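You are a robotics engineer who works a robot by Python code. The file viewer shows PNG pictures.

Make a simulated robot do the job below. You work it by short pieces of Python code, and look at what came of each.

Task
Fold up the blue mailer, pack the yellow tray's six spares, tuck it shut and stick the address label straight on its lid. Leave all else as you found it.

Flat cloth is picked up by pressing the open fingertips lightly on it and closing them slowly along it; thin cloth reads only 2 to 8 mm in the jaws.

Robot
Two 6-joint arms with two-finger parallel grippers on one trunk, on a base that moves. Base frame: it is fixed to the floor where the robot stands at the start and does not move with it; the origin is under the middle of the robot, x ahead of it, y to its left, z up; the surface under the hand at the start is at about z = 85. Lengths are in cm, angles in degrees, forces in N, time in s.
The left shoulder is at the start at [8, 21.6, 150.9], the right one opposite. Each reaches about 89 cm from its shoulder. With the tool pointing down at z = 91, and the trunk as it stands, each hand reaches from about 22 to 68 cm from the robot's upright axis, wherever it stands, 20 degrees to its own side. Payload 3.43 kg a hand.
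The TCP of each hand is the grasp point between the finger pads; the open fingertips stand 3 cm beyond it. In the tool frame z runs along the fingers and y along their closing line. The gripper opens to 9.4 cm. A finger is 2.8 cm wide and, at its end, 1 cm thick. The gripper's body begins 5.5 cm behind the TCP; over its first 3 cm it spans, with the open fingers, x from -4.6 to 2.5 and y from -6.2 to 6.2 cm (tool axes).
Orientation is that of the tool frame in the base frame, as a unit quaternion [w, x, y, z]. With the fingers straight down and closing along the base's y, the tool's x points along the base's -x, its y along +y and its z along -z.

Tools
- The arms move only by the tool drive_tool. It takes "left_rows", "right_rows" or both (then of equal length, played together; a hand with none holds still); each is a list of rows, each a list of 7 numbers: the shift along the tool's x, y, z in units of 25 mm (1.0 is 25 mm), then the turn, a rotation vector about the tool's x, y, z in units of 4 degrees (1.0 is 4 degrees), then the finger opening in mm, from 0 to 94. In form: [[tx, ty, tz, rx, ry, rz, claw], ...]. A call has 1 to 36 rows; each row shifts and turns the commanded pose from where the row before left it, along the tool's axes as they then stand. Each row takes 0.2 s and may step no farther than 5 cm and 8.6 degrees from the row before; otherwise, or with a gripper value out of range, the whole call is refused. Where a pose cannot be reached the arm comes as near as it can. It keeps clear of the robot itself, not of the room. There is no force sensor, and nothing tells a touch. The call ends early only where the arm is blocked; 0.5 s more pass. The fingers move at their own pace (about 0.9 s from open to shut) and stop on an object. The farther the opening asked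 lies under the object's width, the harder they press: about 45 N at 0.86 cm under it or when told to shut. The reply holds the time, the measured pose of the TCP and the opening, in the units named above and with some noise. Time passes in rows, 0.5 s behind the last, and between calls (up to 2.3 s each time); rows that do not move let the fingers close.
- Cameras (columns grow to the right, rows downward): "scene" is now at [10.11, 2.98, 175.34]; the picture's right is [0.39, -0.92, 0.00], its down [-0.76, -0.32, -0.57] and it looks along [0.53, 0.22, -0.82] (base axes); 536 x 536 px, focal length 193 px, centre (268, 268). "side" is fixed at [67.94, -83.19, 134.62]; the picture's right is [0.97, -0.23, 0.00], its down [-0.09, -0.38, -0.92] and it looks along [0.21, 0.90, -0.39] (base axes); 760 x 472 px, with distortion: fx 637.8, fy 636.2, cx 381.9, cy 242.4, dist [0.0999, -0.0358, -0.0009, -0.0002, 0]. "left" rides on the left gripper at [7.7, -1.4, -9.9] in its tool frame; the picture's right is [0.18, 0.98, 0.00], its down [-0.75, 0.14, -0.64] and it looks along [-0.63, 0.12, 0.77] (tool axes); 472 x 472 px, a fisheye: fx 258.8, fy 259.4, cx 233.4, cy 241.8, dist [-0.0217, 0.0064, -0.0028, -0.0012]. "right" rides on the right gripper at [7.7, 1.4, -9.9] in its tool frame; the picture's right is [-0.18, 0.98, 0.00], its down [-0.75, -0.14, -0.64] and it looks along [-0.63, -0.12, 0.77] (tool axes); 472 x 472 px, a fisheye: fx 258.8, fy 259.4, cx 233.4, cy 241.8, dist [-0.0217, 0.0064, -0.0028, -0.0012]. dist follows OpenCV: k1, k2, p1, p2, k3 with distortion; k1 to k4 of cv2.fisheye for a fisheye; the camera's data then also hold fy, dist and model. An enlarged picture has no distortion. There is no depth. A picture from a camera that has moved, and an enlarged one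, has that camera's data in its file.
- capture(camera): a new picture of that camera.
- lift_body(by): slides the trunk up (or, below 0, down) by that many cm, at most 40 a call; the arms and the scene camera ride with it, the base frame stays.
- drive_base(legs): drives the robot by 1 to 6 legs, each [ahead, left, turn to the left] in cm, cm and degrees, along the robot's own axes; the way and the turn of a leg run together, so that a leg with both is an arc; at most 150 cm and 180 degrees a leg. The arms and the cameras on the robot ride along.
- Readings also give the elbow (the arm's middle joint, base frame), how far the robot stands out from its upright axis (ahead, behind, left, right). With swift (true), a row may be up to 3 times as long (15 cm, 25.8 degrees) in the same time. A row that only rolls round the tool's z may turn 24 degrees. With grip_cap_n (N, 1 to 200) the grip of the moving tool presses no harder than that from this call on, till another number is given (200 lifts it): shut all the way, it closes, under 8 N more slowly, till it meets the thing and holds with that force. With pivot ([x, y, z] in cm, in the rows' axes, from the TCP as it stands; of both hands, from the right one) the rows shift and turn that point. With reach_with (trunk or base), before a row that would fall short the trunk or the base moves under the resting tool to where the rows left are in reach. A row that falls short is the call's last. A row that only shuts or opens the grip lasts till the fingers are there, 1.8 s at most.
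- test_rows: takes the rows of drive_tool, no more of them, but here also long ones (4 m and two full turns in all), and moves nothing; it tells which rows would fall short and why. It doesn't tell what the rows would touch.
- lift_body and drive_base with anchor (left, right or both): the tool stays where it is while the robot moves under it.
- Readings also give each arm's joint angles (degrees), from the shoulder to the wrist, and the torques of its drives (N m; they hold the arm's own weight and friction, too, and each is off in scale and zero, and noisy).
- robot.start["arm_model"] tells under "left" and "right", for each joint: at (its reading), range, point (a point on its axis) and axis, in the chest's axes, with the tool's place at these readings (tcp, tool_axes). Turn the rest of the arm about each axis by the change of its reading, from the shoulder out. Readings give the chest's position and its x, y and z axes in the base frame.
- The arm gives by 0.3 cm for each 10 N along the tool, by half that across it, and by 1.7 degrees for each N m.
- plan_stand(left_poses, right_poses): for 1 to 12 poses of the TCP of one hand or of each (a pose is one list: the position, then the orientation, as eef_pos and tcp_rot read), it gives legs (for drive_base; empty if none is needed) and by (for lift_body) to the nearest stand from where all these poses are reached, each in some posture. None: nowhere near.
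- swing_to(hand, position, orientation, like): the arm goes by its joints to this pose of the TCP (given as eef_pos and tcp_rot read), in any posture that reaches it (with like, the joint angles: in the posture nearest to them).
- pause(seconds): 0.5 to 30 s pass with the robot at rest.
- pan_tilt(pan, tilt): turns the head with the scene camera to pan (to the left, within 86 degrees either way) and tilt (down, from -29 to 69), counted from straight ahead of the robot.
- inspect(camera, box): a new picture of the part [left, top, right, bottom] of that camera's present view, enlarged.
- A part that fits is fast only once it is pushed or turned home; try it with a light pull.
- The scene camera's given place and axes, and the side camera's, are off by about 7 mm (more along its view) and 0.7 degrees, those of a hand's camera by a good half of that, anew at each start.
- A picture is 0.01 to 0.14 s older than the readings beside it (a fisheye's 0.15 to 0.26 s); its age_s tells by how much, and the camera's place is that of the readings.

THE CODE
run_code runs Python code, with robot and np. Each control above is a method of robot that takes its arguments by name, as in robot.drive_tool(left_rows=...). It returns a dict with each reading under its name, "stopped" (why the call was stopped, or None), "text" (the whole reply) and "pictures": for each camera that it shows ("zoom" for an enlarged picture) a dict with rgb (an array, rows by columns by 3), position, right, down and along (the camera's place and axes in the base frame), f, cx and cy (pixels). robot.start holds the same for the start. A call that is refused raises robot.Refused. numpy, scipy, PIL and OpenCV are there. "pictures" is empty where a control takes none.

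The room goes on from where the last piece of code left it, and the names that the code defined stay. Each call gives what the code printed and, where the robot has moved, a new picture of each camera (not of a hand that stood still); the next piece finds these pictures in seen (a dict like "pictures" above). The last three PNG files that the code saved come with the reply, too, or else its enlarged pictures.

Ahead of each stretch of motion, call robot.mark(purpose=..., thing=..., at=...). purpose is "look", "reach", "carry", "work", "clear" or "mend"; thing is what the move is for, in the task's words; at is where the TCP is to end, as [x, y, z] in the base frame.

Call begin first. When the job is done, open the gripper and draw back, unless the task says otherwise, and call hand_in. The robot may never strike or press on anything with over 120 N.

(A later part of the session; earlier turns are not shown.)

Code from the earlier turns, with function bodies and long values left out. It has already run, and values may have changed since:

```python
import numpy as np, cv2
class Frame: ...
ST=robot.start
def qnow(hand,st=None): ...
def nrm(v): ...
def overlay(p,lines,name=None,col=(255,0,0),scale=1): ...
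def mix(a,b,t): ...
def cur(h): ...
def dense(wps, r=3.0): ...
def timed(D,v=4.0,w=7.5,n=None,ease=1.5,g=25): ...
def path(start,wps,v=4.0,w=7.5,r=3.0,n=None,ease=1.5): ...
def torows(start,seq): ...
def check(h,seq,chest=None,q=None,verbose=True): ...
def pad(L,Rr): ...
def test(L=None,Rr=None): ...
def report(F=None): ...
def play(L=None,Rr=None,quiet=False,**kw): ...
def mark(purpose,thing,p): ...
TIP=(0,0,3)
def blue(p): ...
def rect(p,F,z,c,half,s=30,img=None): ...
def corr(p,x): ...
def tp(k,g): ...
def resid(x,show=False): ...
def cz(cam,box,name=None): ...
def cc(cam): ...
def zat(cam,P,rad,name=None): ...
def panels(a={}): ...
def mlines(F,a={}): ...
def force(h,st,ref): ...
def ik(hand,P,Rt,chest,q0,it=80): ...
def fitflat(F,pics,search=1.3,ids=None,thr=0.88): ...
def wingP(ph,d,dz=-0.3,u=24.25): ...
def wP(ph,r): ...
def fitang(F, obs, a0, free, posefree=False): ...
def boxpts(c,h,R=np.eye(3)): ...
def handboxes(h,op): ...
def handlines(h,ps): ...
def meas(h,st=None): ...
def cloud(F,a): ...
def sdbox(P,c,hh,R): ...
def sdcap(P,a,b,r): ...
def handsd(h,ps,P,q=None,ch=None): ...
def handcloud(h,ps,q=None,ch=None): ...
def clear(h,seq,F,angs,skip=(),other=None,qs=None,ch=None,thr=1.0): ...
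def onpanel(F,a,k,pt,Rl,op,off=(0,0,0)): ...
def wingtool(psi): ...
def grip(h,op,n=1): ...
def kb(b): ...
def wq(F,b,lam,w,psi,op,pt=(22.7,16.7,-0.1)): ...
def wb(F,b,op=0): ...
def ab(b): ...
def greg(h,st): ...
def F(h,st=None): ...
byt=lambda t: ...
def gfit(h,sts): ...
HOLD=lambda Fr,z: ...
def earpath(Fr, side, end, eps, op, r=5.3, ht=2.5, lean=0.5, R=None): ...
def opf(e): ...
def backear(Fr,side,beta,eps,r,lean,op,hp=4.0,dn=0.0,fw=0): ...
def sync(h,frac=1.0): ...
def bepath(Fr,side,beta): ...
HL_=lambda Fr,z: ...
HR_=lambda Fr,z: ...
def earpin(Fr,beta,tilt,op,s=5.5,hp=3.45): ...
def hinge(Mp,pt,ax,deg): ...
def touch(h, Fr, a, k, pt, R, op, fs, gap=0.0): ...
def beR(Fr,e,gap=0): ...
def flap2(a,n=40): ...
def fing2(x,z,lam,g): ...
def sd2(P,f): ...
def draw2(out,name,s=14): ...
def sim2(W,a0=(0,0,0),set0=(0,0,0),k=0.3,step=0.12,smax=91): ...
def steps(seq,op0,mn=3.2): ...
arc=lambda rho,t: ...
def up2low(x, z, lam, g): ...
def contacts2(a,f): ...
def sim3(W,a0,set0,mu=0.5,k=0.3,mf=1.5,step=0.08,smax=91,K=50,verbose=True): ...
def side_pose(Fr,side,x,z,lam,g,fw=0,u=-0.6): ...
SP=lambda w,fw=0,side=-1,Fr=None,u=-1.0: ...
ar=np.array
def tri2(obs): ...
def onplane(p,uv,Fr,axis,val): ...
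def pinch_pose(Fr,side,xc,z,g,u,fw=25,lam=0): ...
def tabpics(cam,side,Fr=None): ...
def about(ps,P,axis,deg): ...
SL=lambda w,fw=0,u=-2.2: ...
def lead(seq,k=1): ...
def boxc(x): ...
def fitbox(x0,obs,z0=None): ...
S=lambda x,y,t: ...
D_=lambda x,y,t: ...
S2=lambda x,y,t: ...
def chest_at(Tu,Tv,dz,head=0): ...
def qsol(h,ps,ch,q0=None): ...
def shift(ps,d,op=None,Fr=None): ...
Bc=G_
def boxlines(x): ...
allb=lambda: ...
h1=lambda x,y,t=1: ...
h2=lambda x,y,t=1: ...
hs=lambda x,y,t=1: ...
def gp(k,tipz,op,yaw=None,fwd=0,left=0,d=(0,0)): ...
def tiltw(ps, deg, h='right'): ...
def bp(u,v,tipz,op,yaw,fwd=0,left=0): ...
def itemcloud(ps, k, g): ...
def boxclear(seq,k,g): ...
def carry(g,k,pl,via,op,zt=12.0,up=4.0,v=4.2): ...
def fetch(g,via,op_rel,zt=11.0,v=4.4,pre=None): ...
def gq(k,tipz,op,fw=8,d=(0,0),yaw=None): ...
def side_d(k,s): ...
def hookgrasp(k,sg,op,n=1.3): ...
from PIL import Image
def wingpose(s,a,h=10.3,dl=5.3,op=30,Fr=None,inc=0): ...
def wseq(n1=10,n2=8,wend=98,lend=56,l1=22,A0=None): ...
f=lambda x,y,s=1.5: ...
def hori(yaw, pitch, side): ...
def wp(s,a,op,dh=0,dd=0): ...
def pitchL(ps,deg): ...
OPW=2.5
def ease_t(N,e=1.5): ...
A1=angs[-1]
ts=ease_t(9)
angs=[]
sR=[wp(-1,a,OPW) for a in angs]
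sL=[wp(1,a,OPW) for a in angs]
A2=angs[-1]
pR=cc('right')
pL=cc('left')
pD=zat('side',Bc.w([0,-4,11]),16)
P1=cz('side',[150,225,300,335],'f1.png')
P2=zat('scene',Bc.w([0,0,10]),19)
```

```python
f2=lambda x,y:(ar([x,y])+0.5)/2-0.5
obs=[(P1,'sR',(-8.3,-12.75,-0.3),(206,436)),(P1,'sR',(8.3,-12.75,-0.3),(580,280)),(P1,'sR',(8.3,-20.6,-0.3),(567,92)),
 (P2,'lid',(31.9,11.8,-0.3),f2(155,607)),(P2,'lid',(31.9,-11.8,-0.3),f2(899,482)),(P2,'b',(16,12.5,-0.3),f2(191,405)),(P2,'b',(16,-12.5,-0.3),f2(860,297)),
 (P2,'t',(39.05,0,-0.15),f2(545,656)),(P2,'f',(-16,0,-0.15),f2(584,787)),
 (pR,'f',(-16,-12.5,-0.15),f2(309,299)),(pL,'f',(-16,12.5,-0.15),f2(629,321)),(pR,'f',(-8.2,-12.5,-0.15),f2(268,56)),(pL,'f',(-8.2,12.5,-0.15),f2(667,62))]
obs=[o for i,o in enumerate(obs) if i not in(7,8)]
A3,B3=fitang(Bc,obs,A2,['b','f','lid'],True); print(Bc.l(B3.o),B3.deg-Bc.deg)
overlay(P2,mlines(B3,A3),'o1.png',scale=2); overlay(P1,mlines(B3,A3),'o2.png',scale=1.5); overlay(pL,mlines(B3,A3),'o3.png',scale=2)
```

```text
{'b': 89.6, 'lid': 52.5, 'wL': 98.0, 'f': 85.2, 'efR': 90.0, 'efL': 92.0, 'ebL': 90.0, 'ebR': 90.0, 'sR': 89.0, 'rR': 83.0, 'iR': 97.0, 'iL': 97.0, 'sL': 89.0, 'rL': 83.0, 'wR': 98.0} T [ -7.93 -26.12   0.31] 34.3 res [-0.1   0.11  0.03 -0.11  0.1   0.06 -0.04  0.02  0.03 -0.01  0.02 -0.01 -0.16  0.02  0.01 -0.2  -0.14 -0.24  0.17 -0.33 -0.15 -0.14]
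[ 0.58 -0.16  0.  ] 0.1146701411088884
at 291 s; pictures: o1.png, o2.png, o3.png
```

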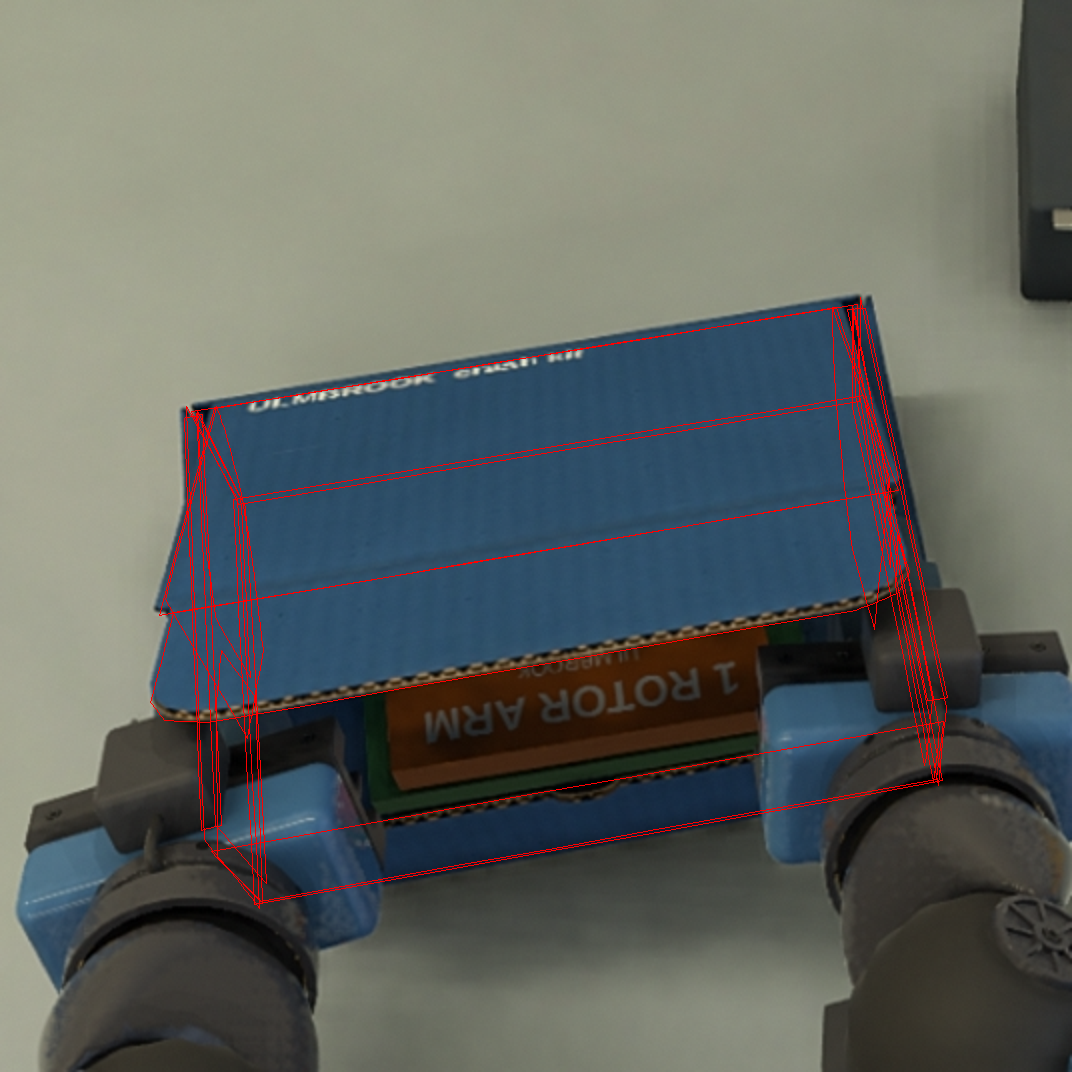

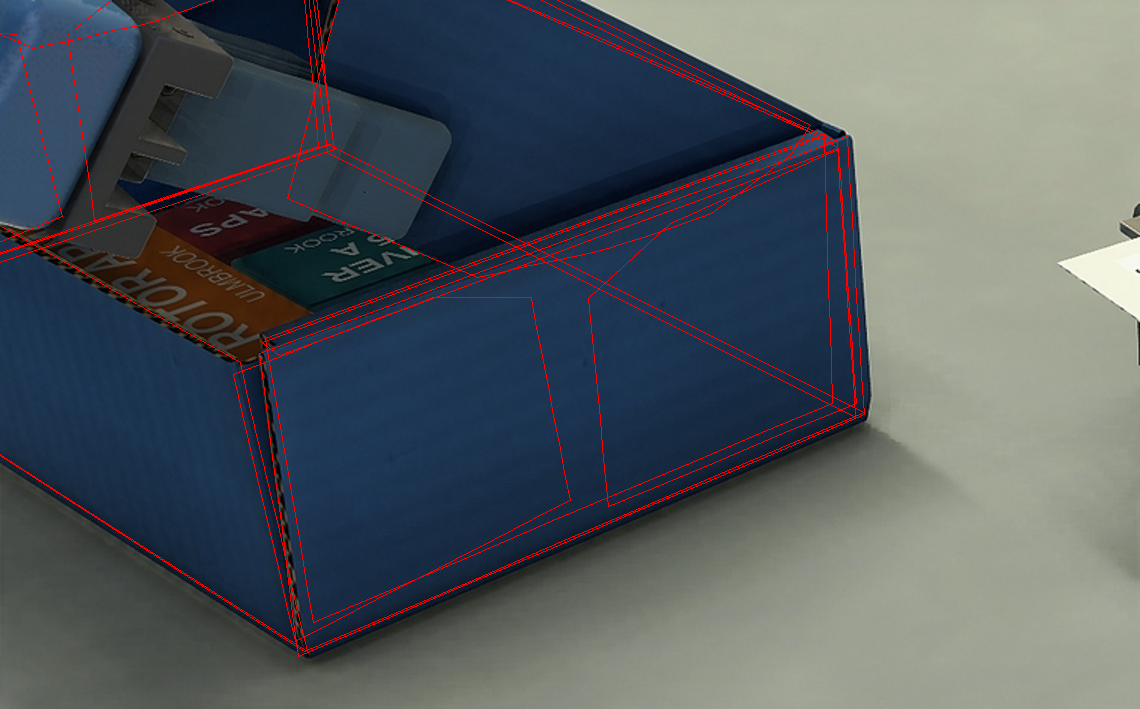

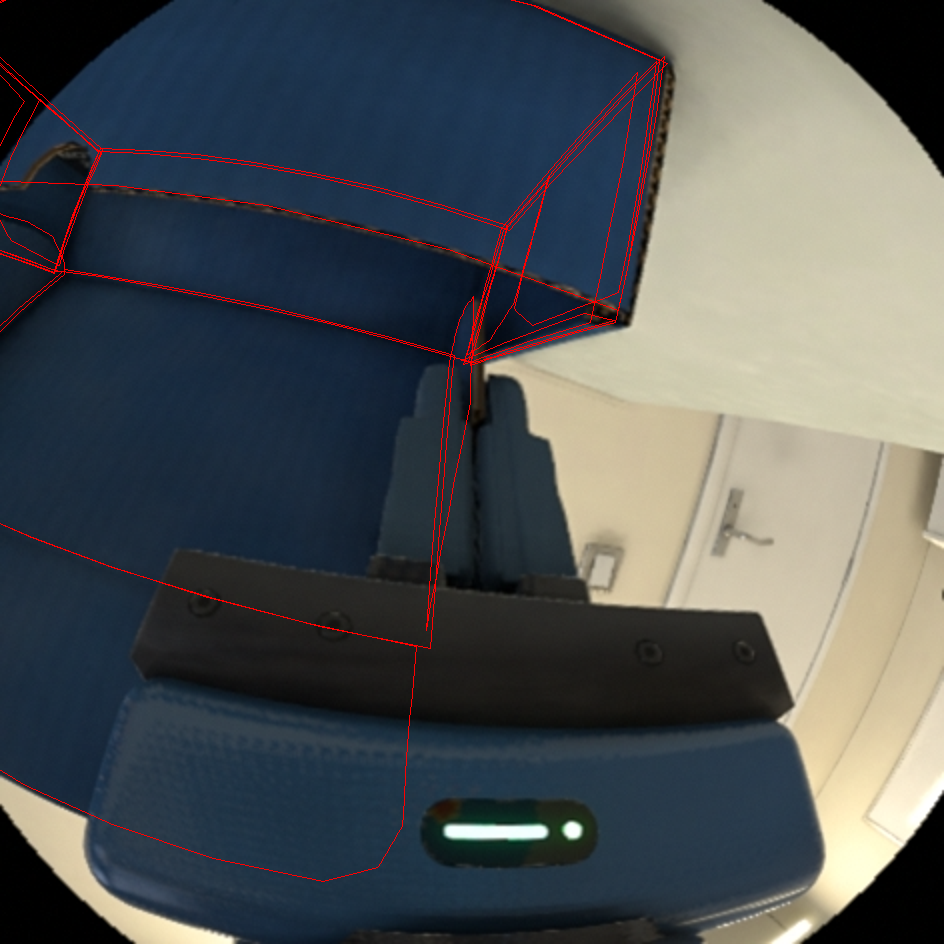

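```python
import math
from scipy.optimize import minimize
Bc=Frame(B3.w([0,0.07,0]),B3.deg); A=dict(A3); A['t']=0
def chain(b,l,t):
    r=math.pi/180; p0=ar([8.2,-0.15]); p1=p0+7.8*ar([math.cos(b*r),math.sin(b*r)]); a=(b+l)*r; d1=ar([math.cos(a),math.sin(a)]); p2=p1+15.9*d1; a2=a+t*r; d2=ar([math.cos(a2),math.sin(a2)])
    return p1,p2,p2+7.15*d2,d1,d2
RC=0.35
def fcorn(u,z,f):
    r=math.pi/180; zt=ar([math.sin(f*r),-math.cos(f*r)]); xt=ar([-math.cos(f*r),-math.sin(f*r)]); c=ar([u,z])
    return [c+xt*(1.4-RC)-zt*RC, c-xt*(1.4-RC)-zt*RC],zt,xt
def tuckpath(keys,d0=6.1,b=88,n=60):
    K=np.array(keys,float); s=np.r_[0,np.cumsum(np.abs(np.diff(K[:,0]))*2.2+np.abs(np.diff(K[:,1])))]; out=[]; d=d0; prev=None
    for x in np.linspace(0,s[-1],n):
        ph,t,f=[np.interp(x,s,K[:,i]) for i in range(3)]
        p1,p2,p3,d1,d2=chain(b,180-ph-b,t); nout=ar([d2[1],-d2[0]]); rel=(t-ph)-f
        if prev is not None: d-=(RC+0.17)*math.radians(rel-prev)
        prev=rel; cs,zt,xt=fcorn(0,0,f)
        k=0 if rel<0 else 1; dd=d-(0 if k==0 else 2*(1.4-RC))
        c=p2+d2*dd+nout*(0.32+RC)-cs[k]; out.append((c[0],c[1],f,ph,t,dd))
    return np.array(out)
def simT(W,x0,mu=1.0,wf=18,muc=0.5,kk=0.45,K=60,verbose=False,fw=85.3,bf=8):
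    x=np.array(x0,float); r=math.pi/180; st=np.array([40,0.62*(x[1]-21.5),0.]); N={}; out=[]
    fb=ar([-8.2,-0.15]); fd=ar([-math.cos(fw*r),math.sin(fw*r)]); fn=ar([fd[1],-fd[0]])
    def con(x,w):
        p1,p2,p3,d1,d2=chain(*x); no=ar([d2[1],-d2[0]]); cs,zt,xt=fcorn(*w[:3]); o={}
        for i,c in enumerate(cs):
            t=(c-p2)@d2; g=(c-p2)@no
            if -0.3<t<7.3 and g>-1: o['c%d'%i]=(0.32+RC-g,t+(RC+0.17)*r*((x[2]+x[0]+x[1]-180)-w[2]))
        t=(p3-fb)@fd; g=(p3-fb)@fn
        if t<7.8 and g>-0.3: o['w']=(0.3-g,t)
        return o
    C0=con(x,W[0]); Fm=0
    for w in W:
        xp=x.copy()
        for it in range(2):
            def E(y):
                e=(0.5*kk*((y-st)**2).sum()+wf*math.sqrt((y[0]+y[1]-xp[0]-xp[1])**2+0.003)+bf*math.sqrt((y[0]-xp[0])**2+0.003))*r+5*min(y[0]-85.3,0)**2+5*max(y[0]-90.3,0)**2
                for k,(p,t) in con(y,w).items():
                    if p>0: e+=0.5*K*p*p
                    if k in N and k in C0: e+=(muc if k=='w' else mu)*N[k]*math.sqrt((t-C0[k][1])**2+1e-4)
                return e
            x=minimize(E,x,method='Nelder-Mead',options={'initial_simplex':np.vstack([x,x+0.5*np.eye(3)]),'xatol':0.02,'fatol':1e-4,'maxfev':300}).x
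            C=con(x,w); N={k:0.5*K*p+0.5*N.get(k,0) for k,(p,t) in C.items() if p>0}
        C0=C; st[1:]=np.maximum(st[1:],0.62*(x[1:]-21.5)); p3=chain(*x)[2]
        out.append((180-x[0]-x[1],x[2],x[0],p3[0],p3[1],sum(N.values()),max([t for k,(p,t) in C.items() if k!='w' and p>0]+[0])))
    return np.array(out)
keys=[(41,0,28),(38,2,28),(36,45,25),(31,103,20),(18,100,16)]
W=tuckpath(keys,n=220)
print(W[::20].round(1))
for mu,wf in ((1.0,18),(0.7,10),(0.5,18),(0.5,8),(1.0,30)):
    o=simT(W,[89,51,0],mu,wf); i=np.argmax(o[:,4]<7.8); print(mu,wf,'entry: phi,theta,b,tip u',o[i,:4].round(1),'end',o[-1].round(1),'Fmax',o[:,5].max().round(1),'thmax',o[:,1].max().round(0))
```

```text
[[ -6.6  22.8  28.   41.    0.    6.1]
 [ -7.8  21.2  27.6  37.8   7.2   6. ]
 [ -8.5  19.8  26.7  37.2  20.1   5.9]
 [ -8.9  18.3  25.8  36.6  33.1   5.7]
 [ -8.9  16.8  24.9  35.9  46.    5.6]
 [ -8.8  15.3  23.9  34.9  58.    5.5]
 [ -8.6  14.4  22.8  33.8  70.1   3.3]
 [ -8.3  13.6  21.8  32.8  82.1   3.1]
 [ -7.9  13.   20.8  31.8  94.1   3. ]
 [ -7.7  12.2  19.5  29.5 102.6   2.9]
 [ -8.3  10.7  17.7  23.6 101.3   2.8]]
1.0 18 entry: phi,theta,b,tip u [24.6 90.5 85.2 -8.5] end [17.  90.5 85.2 -8.4  5.4  5.6  3.2] Fmax 8.5 thmax 92.0
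0.7 10 entry: phi,theta,b,tip u [41.9  2.4 88.9 -9. ] end [  4.5   8.9  86.9 -14.4   8.3   1.6   2.3] Fmax 1.7 thmax 19.0
0.5 18 entry: phi,theta,b,tip u [  7.7  24.1  85.3 -13.8] end [  6.6  22.9  85.3 -13.8   7.4   2.2   2.7] Fmax 4.3 thmax 48.0
0.5 8 entry: phi,theta,b,tip u [42.2  3.5 88.9 -9. ] end [  4.4   8.6  86.4 -14.3   8.3   1.5   2.4] Fmax 1.6 thmax 16.0
1.0 30 entry: phi,theta,b,tip u [25.  92.4 85.2 -8.3] end [18.6 90.9 85.2 -8.4  5.9  6.6  3.6] Fmax 7.1 thmax 94.0
at 291 s; pictures: none, as the robot has not moved
```

```python
def tuckpath2(keys,xe=0.55,n=160):
    K=np.array(keys,float); s=np.r_[0,np.cumsum(np.abs(np.diff(K[:,0]))*2.2+np.abs(np.diff(K[:,1])))]; out=[]
    for x in np.linspace(0,s[-1],n):
        ph,t,f,b=[np.interp(x,s,K[:,i]) for i in range(4)]
        p1,p2,p3,d1,d2=chain(b,180-ph-b,t); nout=ar([d2[1],-d2[0]]); rel=(t-ph)-f; cs,zt,xt=fcorn(0,0,f)
        if rel<0: c=p3-zt*0.32-xt*xe; dd=7.15
        else:
            dd=7.15-(xe+1.4-RC)-(RC+0.17)*math.radians(rel); c=p2+d2*dd+nout*(0.32+RC)-cs[1]
        out.append((c[0],c[1],f,ph,t,dd))
    return np.array(out)
def simT(W,x0,mu=1.0,wf=18,muc=0.5,kk=0.45,K=30,fw=85.3,bf=8,err=(0,0),st0=0):
    x=np.array(x0,float); r=math.pi/180; st=np.array([40,0.62*(x[1]-21.5),st0*1.]); N={}; out=[]
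    fb=ar([-8.2,-0.15]); fd=ar([-math.cos(fw*r),math.sin(fw*r)]); fn=ar([fd[1],-fd[0]])
    def con(x,w):
        p1,p2,p3,d1,d2=chain(*x); no=ar([d2[1],-d2[0]]); c0=ar([w[0]+err[0],w[1]+err[1]]); cs,zt,xt=fcorn(c0[0],c0[1],w[2]); o={}; rel=r*((x[2]+x[0]+x[1]-180)-w[2])
        for i,c in enumerate(cs):
            t=(c-p2)@d2; g=(c-p2)@no
            if -0.3<t<=7.15 and g>-1: o['c%d'%i]=(0.32+RC-g,t+(RC+0.17)*rel)
        q=p3-c0; a=q@xt; g=q@zt
        if abs(a)<=1.4-RC: o['e']=(0.32-g,a-0.15*rel)
        else:
            c=cs[0] if a>0 else cs[1]; v=p3-c
            if (c-p2)@d2>7.15: o['e']=(0.32+RC-np.hypot(*v),np.sign(a)*(1.4-RC)+0.67*math.atan2(v@xt,v@zt)-0.15*rel)
        t=(p3-fb)@fd; g=(p3-fb)@fn
        if t<7.8 and g>-0.3: o['w']=(0.3-g,t)
        return o
    C0=con(x,W[0])
    for w in W:
        xp=x.copy()
        for it in range(2):
            def E(y):
                e=(0.5*kk*((y-st)**2).sum()+wf*math.sqrt((y[0]+y[1]-xp[0]-xp[1])**2+0.003)+bf*math.sqrt((y[0]-xp[0])**2+0.003))*r+5*min(y[0]-85.3,0)**2+5*max(y[0]-90.3,0)**2
                for k,(p,t) in con(y,w).items():
                    if p>0: e+=0.5*K*p*p
                    if k in N and k in C0: e+=(muc if k=='w' else mu)*N[k]*math.sqrt((t-C0[k][1])**2+1e-4)
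                return e
            x=minimize(E,x,method='Nelder-Mead',options={'initial_simplex':np.vstack([x,x+0.5*np.eye(3)]),'xatol':0.02,'fatol':1e-4,'maxfev':250}).x
            C=con(x,w); N={k:0.5*K*p+0.5*N.get(k,0) for k,(p,t) in C.items() if p>0}
        C0=C; st[1:]=np.maximum(st[1:],0.62*(x[1:]-21.5)); p3=chain(*x)[2]
        out.append((180-x[0]-x[1],x[2],x[0],p3[0],p3[1],sum(N.values()),max([t for k,(p,t) in C.items() if k[0]=='c' and p>0]+[0])))
    return np.array(out)
import time
keys=[(41,0,26,89),(38,2,26,89),(37,30,32,88),(36,60,36,86.5),(34,85,28,85.3),(31,106,18,85.3),(20.5,104,12,85.3)]
W=tuckpath2(keys,0.5,200); print(W[::18].round(1))
t0=time.time()
for mu,wf,err in ((1.0,18,(0,0)),(0.7,10,(0,0)),(0.5,18,(0,0)),(0.5,8,(0,0)),(1.0,30,(0,0)),(0.7,12,(0.4,0)),(0.7,12,(-0.4,0))):
    o=simT(W,[89,51,0],mu,wf,err=err); i=np.argmax(o[:,4]<7.8); print(mu,wf,err,'entry: phi,theta,b,tip u',o[i,:4].round(1),'end',o[-1].round(1),'Fmax',o[:,5].max().round(1),'thmax',o[:,1].max().round(0))
print(time.time()-t0)
```

```text
[[ -8.8  23.3  26.   41.    0.    7.2]
 [-10.   21.6  27.   37.8   6.9   7.2]
 [-10.8  20.   29.8  37.4  19.7   7.2]
 [-11.1  18.3  32.3  36.9  32.6   7.2]
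 [-11.   16.5  34.1  36.5  45.5   7.2]
 [-10.6  14.8  35.8  36.1  58.4   7.2]
 [ -9.9  13.3  32.7  35.2  70.3   5.6]
 [ -9.2  12.2  28.9  34.2  82.1   5.4]
 [ -8.5  11.3  24.2  32.9  92.9   5.3]
 [ -7.8  10.6  19.2  31.4 103.4   5.1]
 [ -7.9   9.3  15.5  26.6 105.2   5. ]
 [ -8.2   7.9  12.2  20.8 104.1   5. ]]
1.0 18 (0, 0) entry: phi,theta,b,tip u [ 26.5 103.9  85.2  -6.9] end [ 23.7 103.5  85.2  -7.    7.    4.    6.5] Fmax 4.1 thmax 105.0
0.7 10 (0, 0) entry: phi,theta,b,tip u [ 26.7 103.9  85.2  -6.9] end [ 23.6 103.4  85.2  -7.    7.    4.    6.5] Fmax 4.1 thmax 105.0
0.5 18 (0, 0) entry: phi,theta,b,tip u [40.1  0.  88.9 -9.3] end [ 27.2 105.   85.3  -6.8   7.9   3.5   7.4] Fmax 3.9 thmax 106.0
0.5 8 (0, 0) entry: phi,theta,b,tip u [ 26.7 104.2  85.2  -6.9] end [ 24.6 103.9  85.2  -6.9   7.2   3.8   6.7] Fmax 4.0 thmax 105.0
1.0 30 (0, 0) entry: phi,theta,b,tip u [ 26.6 104.3  85.2  -6.9] end [ 25.2 104.1  85.2  -6.9   7.4   3.7   6.9] Fmax 4.0 thmax 105.0
0.7 12 (0.4, 0) entry: phi,theta,b,tip u [ 26.9 107.7  85.2  -6.5] end [ 21.8 106.9  85.2  -6.5   6.4   4.6   5.9] Fmax 4.8 thmax 108.0
0.7 12 (-0.4, 0) entry: phi,theta,b,tip u [49.7  0.  85.3 -6.1] end [62.4  0.  85.3 -1.8 28.   0.   0. ] Fmax 0.0 thmax 0.0
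22.684680461883545
at 291 s; pictures: none, as the robot has not moved
```

```python
def tuckpath(keys,d0=6.5,n=200,pre=0.0):
    K=np.array(keys,float); s=np.r_[0,np.cumsum(np.abs(np.diff(K[:,0]))*2.2+np.abs(np.diff(K[:,1])))]; out=[]; d=d0; prev=None
    for x in np.linspace(0,s[-1],n):
        ph,t,f,b=[np.interp(x,s,K[:,i]) for i in range(4)]
        p1,p2,p3,d1,d2=chain(b,180-ph-b,t); nout=ar([d2[1],-d2[0]]); rel=(t-ph)-f
        if prev is not None: d-=(RC+0.17)*math.radians(rel-prev)
        prev=rel; cs,zt,xt=fcorn(0,0,f)
        k=0 if rel<0 else 1; dd=d-(0 if k==0 else 2*(1.4-RC))
        c=p2+d2*dd+nout*(0.32+RC-pre*min(1,t/60))-cs[k]; out.append((c[0],c[1],f,ph,t,dd))
    return np.array(out)
for nm,keys,d0 in (('A',[(41,0,22,89),(37,6,22,89),(36,30,32,88),(36,60,42,86),(35,85,42,85.3),(31,106,22,85.3),(19,104,14,85.3)],6.6),
                   ('B',[(41,0,22,89),(35,8,22,89),(34,30,30,87),(34,60,34,85.3),(33,85,30,85.3),(30,106,20,85.3),(19,104,14,85.3)],6.6)):
    W=tuckpath(keys,d0,170,0.2); print(nm); print(W[::17].round(1))
    for mu,wf,err in ((1.0,18,(0,0)),(1.0,10,(0,0)),(0.7,10,(0,0)),(0.7,20,(0,0)),(0.5,30,(0,0)),(1.0,35,(0,0)),(1.0,15,(0.4,0)),(1.0,15,(-0.4,0))):
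        o=simT(W,[89,51,0],mu,wf,err=err); i=np.argmax(o[:,4]<7.8); print(mu,wf,err,'entry',o[i,:4].round(1),'end',o[-1].round(1),'Fmax',o[:,5].max().round(1),'thmax',o[:,1].max().round(0))
```

```text
A
[[ -7.1  23.   22.   41.    0.    6.6]
 [ -8.6  21.1  22.4  37.    6.9   6.5]
 [ -9.3  19.5  28.4  36.4  21.3   6.4]
 [ -9.6  17.8  34.1  36.   36.2   6.3]
 [ -9.3  16.1  39.3  36.   51.9   6.2]
 [ -8.6  14.6  42.   35.7  67.    6.1]
 [ -7.7  13.3  42.   35.1  81.5   3.9]
 [ -7.4  12.5  34.   33.4  93.4   3.7]
 [ -7.   11.9  23.4  31.3 104.5   3.5]
 [ -7.5  10.5  18.2  25.3 105.    3.4]]
1.0 18 (0, 0) entry [ 26.6 104.5  85.2  -6.9] end [ 19.1 103.2  85.2  -6.9   5.7   7.    4. ] Fmax 7.2 thmax 105.0
1.0 10 (0, 0) entry [ 26.6 104.5  85.2  -6.9] end [ 16.  102.1  85.2  -6.9   4.9   9.4   3.1] Fmax 9.7 thmax 105.0
0.7 10 (0, 0) entry [41.8  2.6 88.9 -9.1] end [  3.2   6.4  87.3 -14.4   8.1   1.7   1.6] Fmax 1.8 thmax 21.0
0.7 20 (0, 0) entry [ 26.6 104.5  85.2  -6.9] end [ 19.6 103.3  85.2  -6.9   5.9   6.7   4.1] Fmax 7.1 thmax 105.0
0.5 30 (0, 0) entry [40.  -0.  88.9 -9.3] end [ 31.1 106.6  85.2  -6.6   8.9   3.7   7.2] Fmax 6.0 thmax 107.0
1.0 35 (0, 0) entry [ 26.8 104.5  85.2  -6.9] end [ 21.6 103.8  85.2  -6.9   6.4   5.8   4.6] Fmax 6.2 thmax 105.0
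1.0 15 (0.4, 0) entry [ 27.  112.   85.2  -5.9] end [ 17.2 110.3  85.2  -5.9   5.2   9.1   3.4] Fmax 9.5 thmax 112.0
1.0 15 (-0.4, 0) entry [25.8 98.2 85.2 -7.6] end [19.1 96.8 85.2 -7.7  5.8  6.4  4. ] Fmax 6.6 thmax 99.0
B
[[ -7.1  23.   22.   41.    0.    6.6]
 [ -8.6  21.1  22.   36.5   5.9   6.5]
 [ -9.5  19.3  25.4  34.6  17.3   6.4]
 [ -9.8  17.6  30.2  34.   31.8   6.3]
 [ -9.5  15.8  32.3  34.   47.5   6.2]
 [ -8.8  14.2  33.5  33.9  63.    6.1]
 [ -8.2  13.2  31.2  33.3  77.5   3.8]
 [ -7.7  12.4  27.3  32.2  90.7   3.6]
 [ -7.2  11.8  21.6  30.5 102.7   3.5]
 [ -7.5  10.5  17.4  25.2 105.1   3.4]]
1.0 18 (0, 0) entry [ 26.6 104.6  85.2  -6.9] end [ 19.5 103.3  85.2  -6.9   5.8   6.8   4.1] Fmax 7.1 thmax 105.0
1.0 10 (0, 0) entry [ 26.7 104.7  85.2  -6.8] end [ 16.6 102.4  85.2  -6.9   5.    8.9   3.3] Fmax 9.1 thmax 105.0
0.7 10 (0, 0) entry [41.8  2.6 88.9 -9.1] end [  3.3   6.8  87.  -14.4   8.1   1.7   1.6] Fmax 1.8 thmax 22.0
0.7 20 (0, 0) entry [ 26.7 104.6  85.2  -6.9] end [ 20.1 103.4  85.2  -6.9   6.    6.5   4.2] Fmax 6.9 thmax 105.0
0.5 30 (0, 0) entry [40.  -0.  88.9 -9.3] end [ 31.2 106.7  85.2  -6.5   8.9   3.7   7.2] Fmax 5.7 thmax 107.0
1.0 35 (0, 0) entry [ 26.6 104.6  85.2  -6.9] end [ 22.3 104.   85.2  -6.9   6.6   5.6   4.8] Fmax 5.9 thmax 106.0
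1.0 15 (0.4, 0) entry [ 27.  111.9  85.2  -5.9] end [ 17.6 110.2  85.2  -6.    5.3   8.7   3.6] Fmax 9.1 thmax 112.0
1.0 15 (-0.4, 0) entry [25.8 98.4 85.2 -7.6] end [19.5 97.1 85.2 -7.7  6.   6.2  4.1] Fmax 6.4 thmax 99.0
at 291 s; pictures: none, as the robot has not moved
```

```python
KEYS=[(40.5,0,22,89),(37,6,22,89),(36,30,32,88),(36,60,42,86),(35,85,42,85.3),(31,105,22,85.3),(19,103,14,85.3)]
W=tuckpath(KEYS,6.55,170,0.2)
VP=1.0
c=cur('right'); c1=(c[0],c[1],24.)
back=lambda ps,d:(ps[0]-ps[1][:,2]*d,ps[1],ps[2])
hov=bp(W[0,0],VP,W[0,1],24,0,W[0,2])
wps=[back(c1,5.0),bp(-11.6,-8,16.5,24,-4,50),bp(-12.6,-4,24.0,24,0,36),shift(hov,[-0.8,0,1.4],Fr=Bc),hov]
sR=path(c1,wps,v=3.6,w=8,r=2.2)
qs=check('right',sR); Ar=dict(A); Ar['wR']=90
clear('right',sR,Bc,Ar,qs=qs,other=([cur('left')],[qnow('left')]),thr=1.5)
for ps,q in zip(sR,qs): print(Bc.l(ps[0]+ps[1]@TIP).round(1),q.round(0))
test(None,sR)
```

```text
right rows 10 ik err 0.01 margin 7 jump 11 lowest(elbow/wrist/cam) 8.3 q end [ -53.   10.  113.  -15. -106.   37.]
right clearance {('t', 'plug'): (1.3, 0), ('wR', 'tip-'): (0.1, 0), ('wR', 'fin-'): (0.8, 0), ('sR', 'tip-'): (1.2, 0), ('rR', 'tip-'): (1.2, 0), ('iR', 'tip-'): (1.2, 0), 'bench': (9.5, 0), 'other hand': (5.1, 9), ('t', 'tip+'): (1.1, 9), ('t', 'tip-'): (1.1, 9)}
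[ -4.  -10.9  10.6] [-46. -15. 100. -48. -44.  68.]
[ -6.5 -10.7  12.2] [-50. -19. 106. -48. -49.  68.]
[-9.  -9.7 14.2] [-55. -20. 113. -44. -57.  65.]
[-11.1  -8.2  16.2] [-59. -20. 119. -40. -66.  59.]
[-11.9  -6.7  18.9] [-60. -17. 124. -34. -77.  52.]
[-12.3  -5.2  21.7] [-60. -12. 128. -30. -88.  45.]
[-11.8  -3.3  23.9] [-59.  -4. 128. -25. -99.  40.]
[-9.8 -1.  24.1] [ -56.    4.  122.  -20. -105.   37.]
[-7.8  0.9 23.7] [ -54.   10.  115.  -16. -108.   37.]
[-7.2  1.  22.8] [ -53.   10.  113.  -15. -106.   37.]
every row is in reach
at 291 s; pictures: scene, side
```

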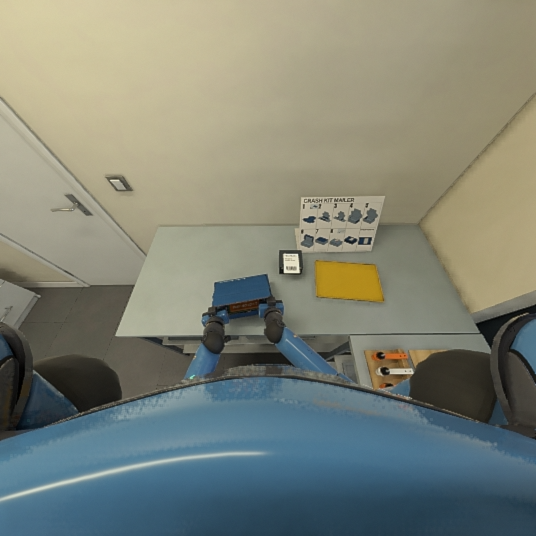

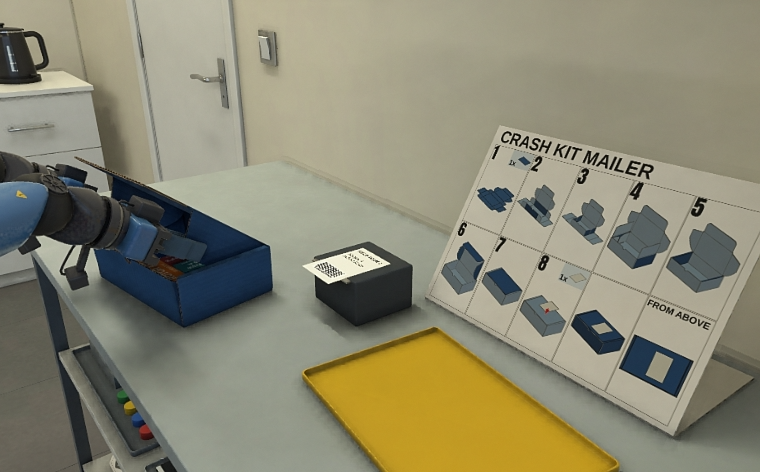

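```python
sR=[(p,R,28.) for p,R,o in sR]
mark('reach','mailer tuck flap',hov)
play(None,grip('right',28),quiet=True); play(None,sR,quiet=True); report(Bc)
A['wR']=90
pR=cc('right'); overlay(pR,mlines(Bc,A),'o1.png',scale=2)
pD=zat('side',Bc.w([0,-4,12]),16); overlay(pD,mlines(Bc,A),'o3.png',scale=1.5)
```

```text
left at [-5.46 10.97 11.7 ] meas-cmd [ 0.06 -0.08  0.12] rot err 0.3 open 0.62 tq [0.05, -0.31, -0.03, 4.64, -0.09, 0.52, 0.0]
right at [-8.3   1.06 25.74] meas-cmd [0.02 0.06 0.15] rot err 0.3 open 2.84 tq [1.59, 12.38, -0.77, 6.1, -0.25, 0.15, 0.15]
t 294.2 chest z 150.67
at 294 s; pictures: scene, right, side, o1.png, o3.png
```

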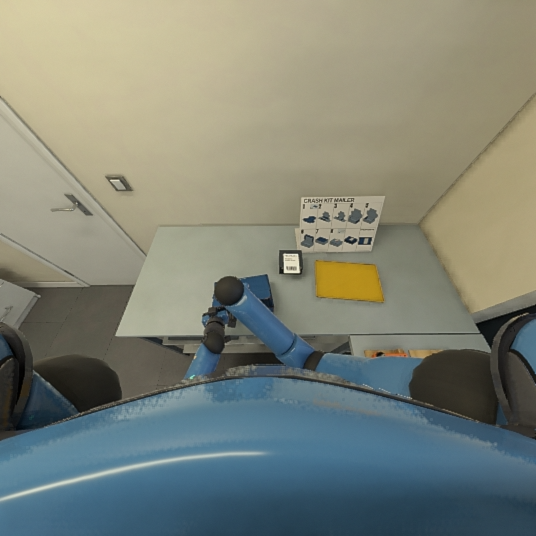

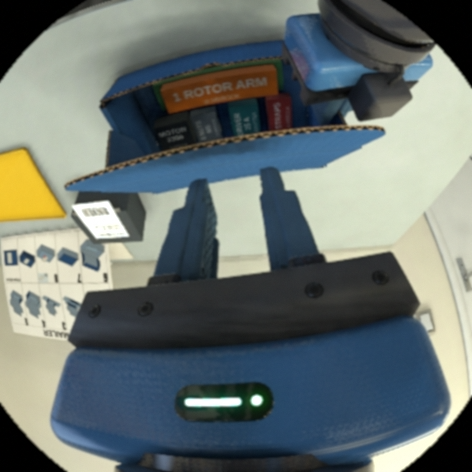

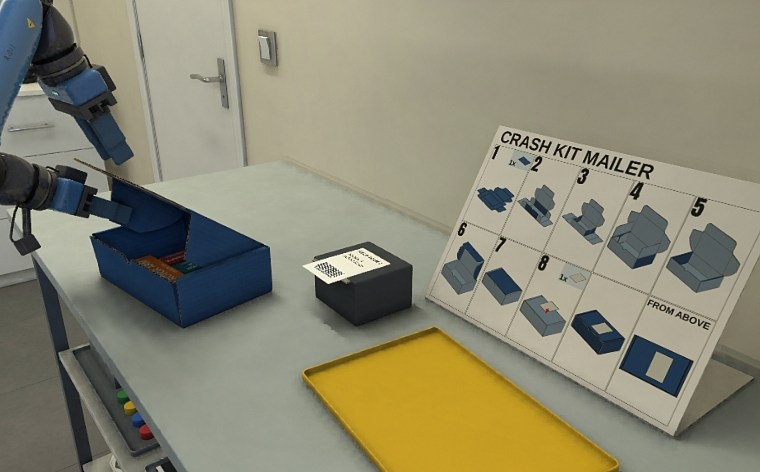

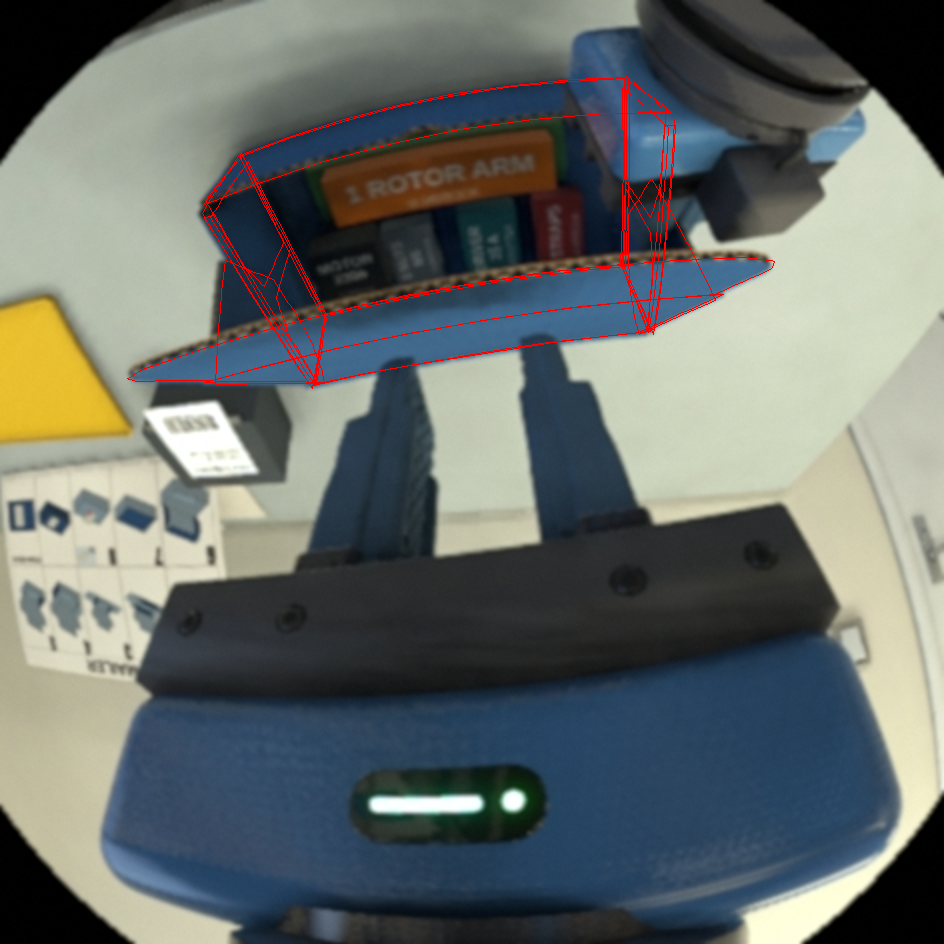

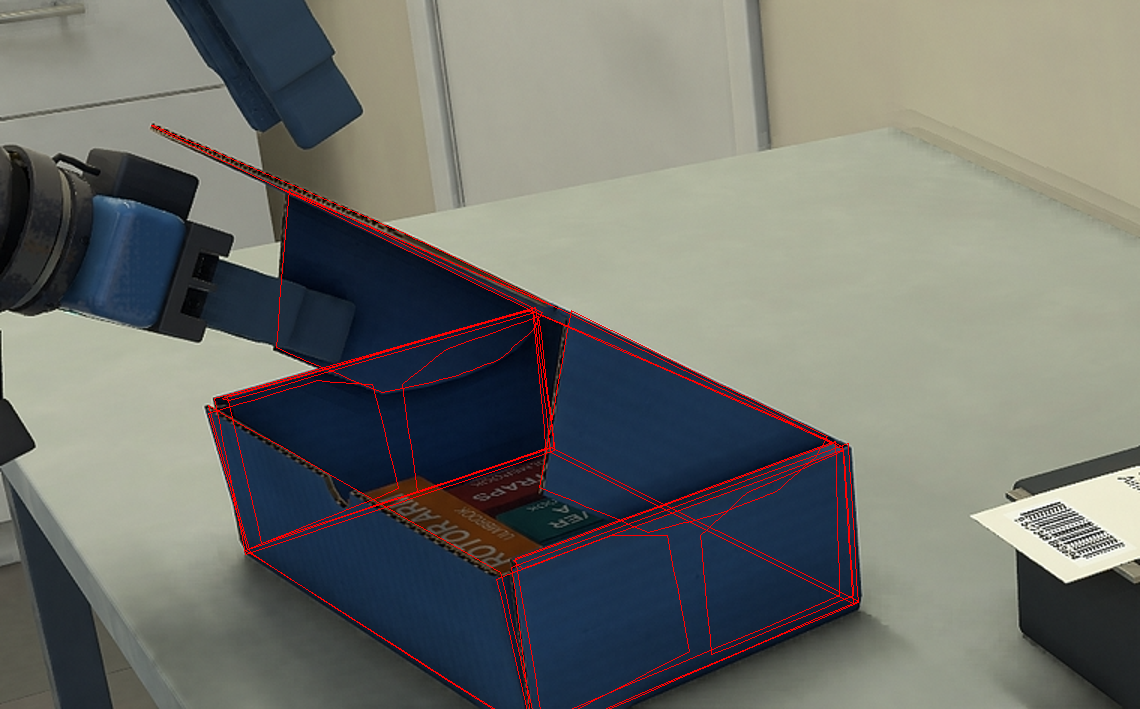

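```python
c=cur('left'); c1=(c[0],c[1],28.)
hold=bp(-1.0,13.7,8.0,56,-90,0,-12)
wps=[back(c1,4.6),bp(-7.0,16.2,12.0,40,-22,44,-14),bp(-3.5,17.2,11.2,56,-62,16,-16),shift(hold,[0,0.5,1.6],Fr=Bc),hold]
sL=path(c1,wps,v=3.6,w=8.3,r=2.2); sL=[(p,R,28. if i<3 else 56.) for i,(p,R,o) in enumerate(sL)]
qs=check('left',sL); Al=dict(A); Al['wL']=90
clear('left',sL,Bc,Al,qs=qs,other=([cur('right')],[qnow('right')]),thr=1.5)
for ps,q in zip(sL,qs): print(Bc.l(ps[0]+ps[1]@TIP).round(1),q.round(0))
test(sL,None)
# right hand against the holder during the fold
sF=[bp(w[0],VP,w[1],28,0,w[2]) for w in W[::10]]; angs=[dict(Al,b=86,lid=180-86-w[3],t=w[4]) for w in W[::10]]
q2=check('right',sF); clear('right',sF,Bc,angs,qs=q2,other=([hold],[qs[-1]]),thr=1.0)
clear('left',[hold]*len(angs),Bc,angs,thr=1.0)
```

```text
left rows 16 ik err 0.01 margin 13 jump 43 lowest(elbow/wrist/cam) 8.3 q end [  12.    1.   99.   12. -100.  -90.]
left clearance {('t', 'plug'): (1.3, 0), ('wL', 'tip+'): (0.4, 0), ('wL', 'fin+'): (0.9, 15), ('sL', 'tip+'): (0.3, 15), ('rL', 'tip+'): (0.3, 15), ('iL', 'tip+'): (0.3, 15), 'bench': (8.0, 15), 'other hand': (5.0, 0), ('wL', 'tip-'): (0.5, 15), ('lid', 'tip+'): (1.2, 15), ('lid', 'fin+'): (1.0, 15), ('wL', 'fin-'): (1.0, 15), ('sL', 'tip-'): (0.3, 15), ('rL', 'tip-'): (0.3, 15), ('iL', 'tip-'): (0.3, 15), ('lid', 'rail'): (1.2, 15), ('efL', 'tip-'): (0.7, 15), ('ebL', 'tip+'): (1.1, 15), ('wL', 'rail'): (1.2, 15)}
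[-3.9 11.1 10.6] [-16. -32. 111. -45. -32.  62.]
[-6.4 11.6 12.1] [-16. -36. 117. -41. -33.  56.]
[-6.9 13.2 12.3] [ -1. -38. 120.  -8. -29.  13.]
[-6.9 14.7 12.1] [ 13. -37. 121.  17. -38. -23.]
[-6.7 15.8 12. ] [ 22. -34. 122.  25. -49. -40.]
[-6.3 16.3 11.8] [ 25. -31. 122.  27. -58. -48.]
[-5.7 16.4 11.7] [ 26. -27. 121.  26. -66. -53.]
[-5.1 16.6 11.5] [ 26. -23. 120.  24. -73. -58.]
[-4.5 16.8 11.4] [ 25. -19. 119.  23. -80. -62.]
[-4.  16.9 11.3] [ 24. -15. 117.  21. -86. -67.]
[-3.4 16.8 11.1] [ 22. -12. 115.  19. -91. -71.]
[-2.8 16.3 10.7] [ 20.  -8. 112.  17. -95. -76.]
[-2.2 15.6 10.3] [ 18.  -5. 109.  16. -98. -81.]
[-1.6 14.9  9.9] [  15.   -2.  105.   14. -101.  -86.]
[-1.  14.1  9.1] [  13.    1.  101.   12. -102.  -90.]
[-1.  13.7  8. ] [  12.    1.   99.   12. -100.  -90.]
left hand would fall short: row 5, 6, 7, 8, 9, 10, 11, 12, 13, 14, 15 (row 5: the arm would meet the robot's body; short by 1.2 cm and 7.0 degrees; another posture of the arm reaches the last pose; with reach_with the robot looks for a place from which the rows are in reach)
right rows 17 ik err 0.00 margin 9 jump 6 lowest(elbow/wrist/cam) 15.6 q end [-51.   7.  94. -11. -89.  41.]
right clearance {('t', 'tip+'): (-0.1, 16), ('t', 'tip-'): (-0.1, 16), 'bench': (9.8, 16), 'other hand': (6.6, 4), ('t', 'fin+'): (0.9, 16), ('t', 'fin-'): (0.9, 16)}
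left clearance {('efL', 'tip-'): (0.7, 0), ('ebL', 'tip+'): (0.9, 0), ('wL', 'tip+'): (0.5, 16), ('wL', 'fin+'): (0.9, 0), ('wL', 'tip-'): (0.5, 13), ('wL', 'fin-'): (0.9, 0), ('sL', 'tip+'): (0.3, 16), ('sL', 'tip-'): (0.3, 16), ('rL', 'tip+'): (0.3, 16), ('rL', 'tip-'): (0.3, 16), ('iL', 'tip+'): (0.3, 0), ('iL', 'tip-'): (0.3, 0), 'bench': (8.0, 0), ('lid', 'fin+'): (0.9, 12), ('lid', 'tip+'): (0.8, 16)}
at 294 s; pictures: scene, side
```

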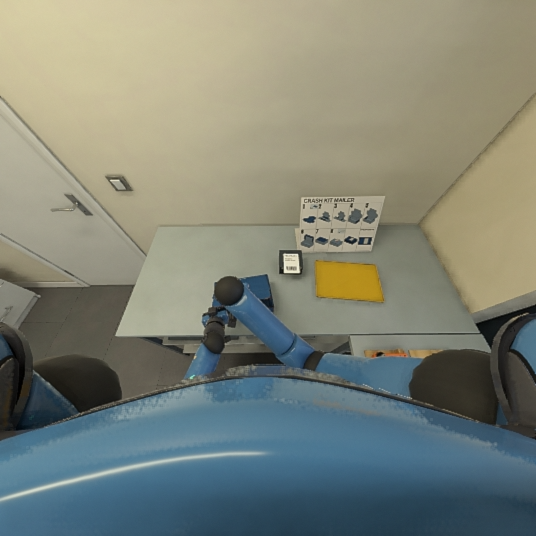

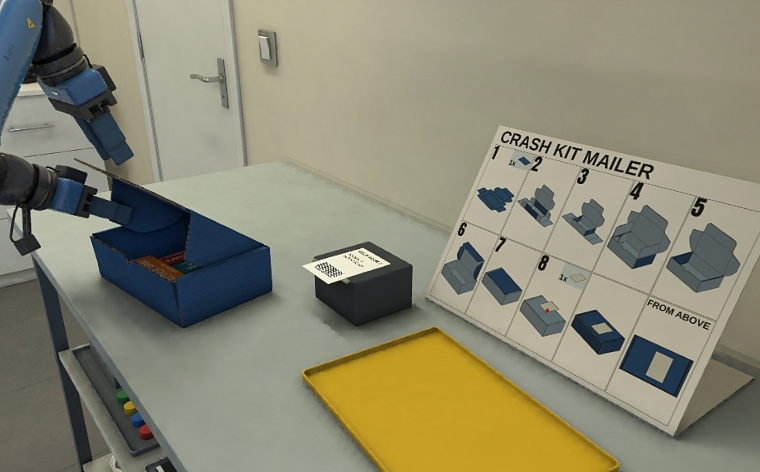

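```python
hold=bp(-1.0,13.55,8.0,56,-90,0,-12)
b1=back(c1,4.4)
wps=[b1,(shift(b1,[0.6,5.6,0],Fr=Bc)[0],mix(b1,bp(0,0,0,28,0,50,0),0.7)[1],28.),bp(-1.5,18.0,11.6,56,-40,26,-8),shift(hold,[0,0.7,1.8],Fr=Bc),hold]
sL=path(c1,wps,v=3.2,w=8.3,r=1.8); sL=[(p,R,28. if i<5 else 56.) for i,(p,R,o) in enumerate(sL)]
qs=check('left',sL)
clear('left',sL,Bc,Al,qs=qs,other=([cur('right')],[qnow('right')]),thr=1.0)
for ps,q in zip(sL,qs): print(Bc.l(ps[0]+ps[1]@TIP).round(1),q.round(0))
D=dense([c1]+sL,0); clear('left',[(p,R,28.) for p,R,o in D[:40]],Bc,Al,thr=1.0)
test(sL,None)
```

```text
left rows 17 ik err 0.01 margin 13 jump 36 lowest(elbow/wrist/cam) 8.3 q end [  12.    1.   99.   12. -100.  -90.]
left clearance {('wL', 'tip+'): (0.3, 16), ('wL', 'fin+'): (0.8, 16), 'bench': (8.0, 16), 'other hand': (5.0, 0), ('wL', 'tip-'): (0.3, 16), ('lid', 'fin+'): (0.8, 16), ('efL', 'tip-'): (0.7, 16), ('wL', 'fin-'): (0.8, 16), ('sL', 'tip+'): (0.2, 16), ('sL', 'tip-'): (0.2, 16), ('rL', 'tip+'): (0.2, 16), ('rL', 'tip-'): (0.2, 16), ('iL', 'tip+'): (0.3, 16), ('iL', 'tip-'): (0.3, 16)}
[-3.9 11.1 10.5] [-15. -32. 111. -44. -32.  62.]
[-6.2 11.4 12. ] [-18. -36. 116. -46. -35.  64.]
[-6.4 14.4 12.2] [ -4. -37. 119. -23. -29.  33.]
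[-5.8 16.5 12. ] [ 10. -36. 120.   3. -34.  -3.]
[-4.9 16.9 11.9] [ 15. -33. 121.  11. -43. -19.]
[-4.1 17.1 11.8] [ 17. -29. 121.  13. -52. -28.]
[-3.2 17.4 11.7] [ 18. -25. 121.  13. -61. -35.]
[-2.4 17.6 11.7] [ 19. -21. 120.  13. -69. -41.]
[-1.7 17.7 11.6] [ 19. -17. 118.  12. -76. -47.]
[-1.4 17.4 11.3] [ 19. -14. 116.  13. -81. -54.]
[-1.3 16.8 11.1] [ 18. -11. 115.  14. -86. -61.]
[-1.2 16.2 10.8] [ 18.  -9. 112.  14. -90. -67.]
[-1.2 15.7 10.5] [ 17.  -6. 110.  14. -94. -73.]
[-1.1 15.2 10.3] [ 16.  -4. 108.  14. -97. -79.]
[-1.1 14.7 10. ] [  14.   -1.  105.   13. -101.  -85.]
[-1.  13.9  9. ] [  13.    1.  101.   12. -102.  -90.]
[-1.  13.6  8. ] [  12.    1.   99.   12. -100.  -90.]
left clearance {('wL', 'tip+'): (0.4, 0), ('wL', 'fin+'): (0.5, 0), ('sL', 'tip+'): (0.7, 0), ('rL', 'tip+'): (0.7, 0), ('iL', 'tip+'): (0.7, 0), 'bench': (8.9, 0), ('wL', 'tip-'): (0.4, 23)}
every row is in reach
at 294 s; pictures: scene, side
```

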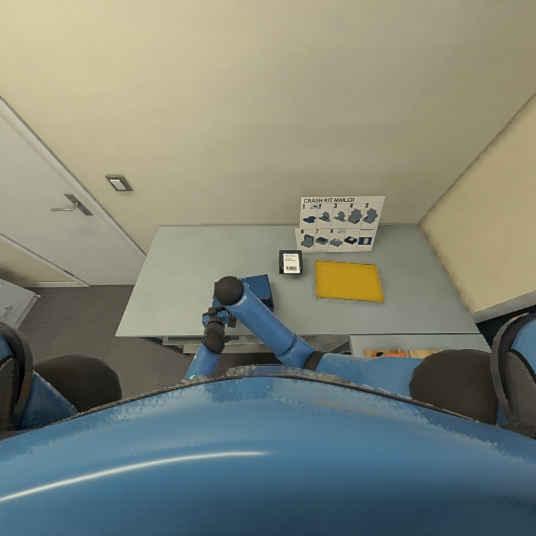

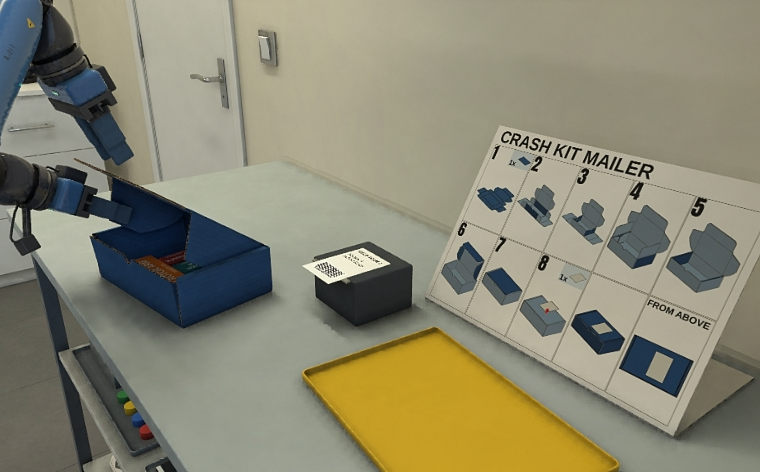

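```python
b1=back(c1,5.0)
pre=shift(hold,[0,0.15,0.6],Fr=Bc)
wps=[b1,(shift(b1,[0.7,5.6,0],Fr=Bc)[0],mix(b1,bp(0,0,0,28,0,48,0),0.7)[1],28.),bp(-1.5,18.0,11.6,56,-40,26,-8),shift(hold,[0,0.7,1.8],Fr=Bc),pre]
sL=path(c1,wps,v=3.2,w=8.3,r=1.6); sL=[(p,R,28. if i<5 else 56.) for i,(p,R,o) in enumerate(sL)]
D=dense([c1]+sL,0); clear('left',[(p,R,28.) for p,R,o in D[8:40]],Bc,Al,thr=1.0)
t=robot.test_rows(left_rows=torows(cur('left'),sL))['text']; print(t)
if 'every row' in t:
    mark('reach','mailer left wall',hold)
    play(grip('left',28),None,quiet=True); play(sL,None,quiet=True); report(Bc); A['wL']=90
    pR=cc('right'); overlay(pR,mlines(Bc,A),'o1.png',scale=2)
    pL=cc('left'); overlay(pL,mlines(Bc,A),'o2.png',scale=2)
    pD=zat('side',Bc.w([0,-4,12]),16); overlay(pD,mlines(Bc,A),'o3.png',scale=1.5)
```

```text
left clearance {('wL', 'tip+'): (0.4, 0), 'bench': (9.4, 0), ('wL', 'tip-'): (0.8, 13)}
every row is in reach
left at [-0.94 14.24 11.66] meas-cmd [ 0.06 -0.09  0.13] rot err 0.3 open 5.61 tq [0.04, 7.34, -0.09, 5.61, 0.52, 0.13, -0.15]
right at [-8.28  1.1  25.73] meas-cmd [0.04 0.1  0.14] rot err 0.2 open 2.84 tq [1.33, 12.53, -0.84, 5.54, -0.1, -0.04, 0.14]
t 298.8 chest z 150.64
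at 299 s; pictures: scene, left, side, o1.png, o2.png, o3.png
```

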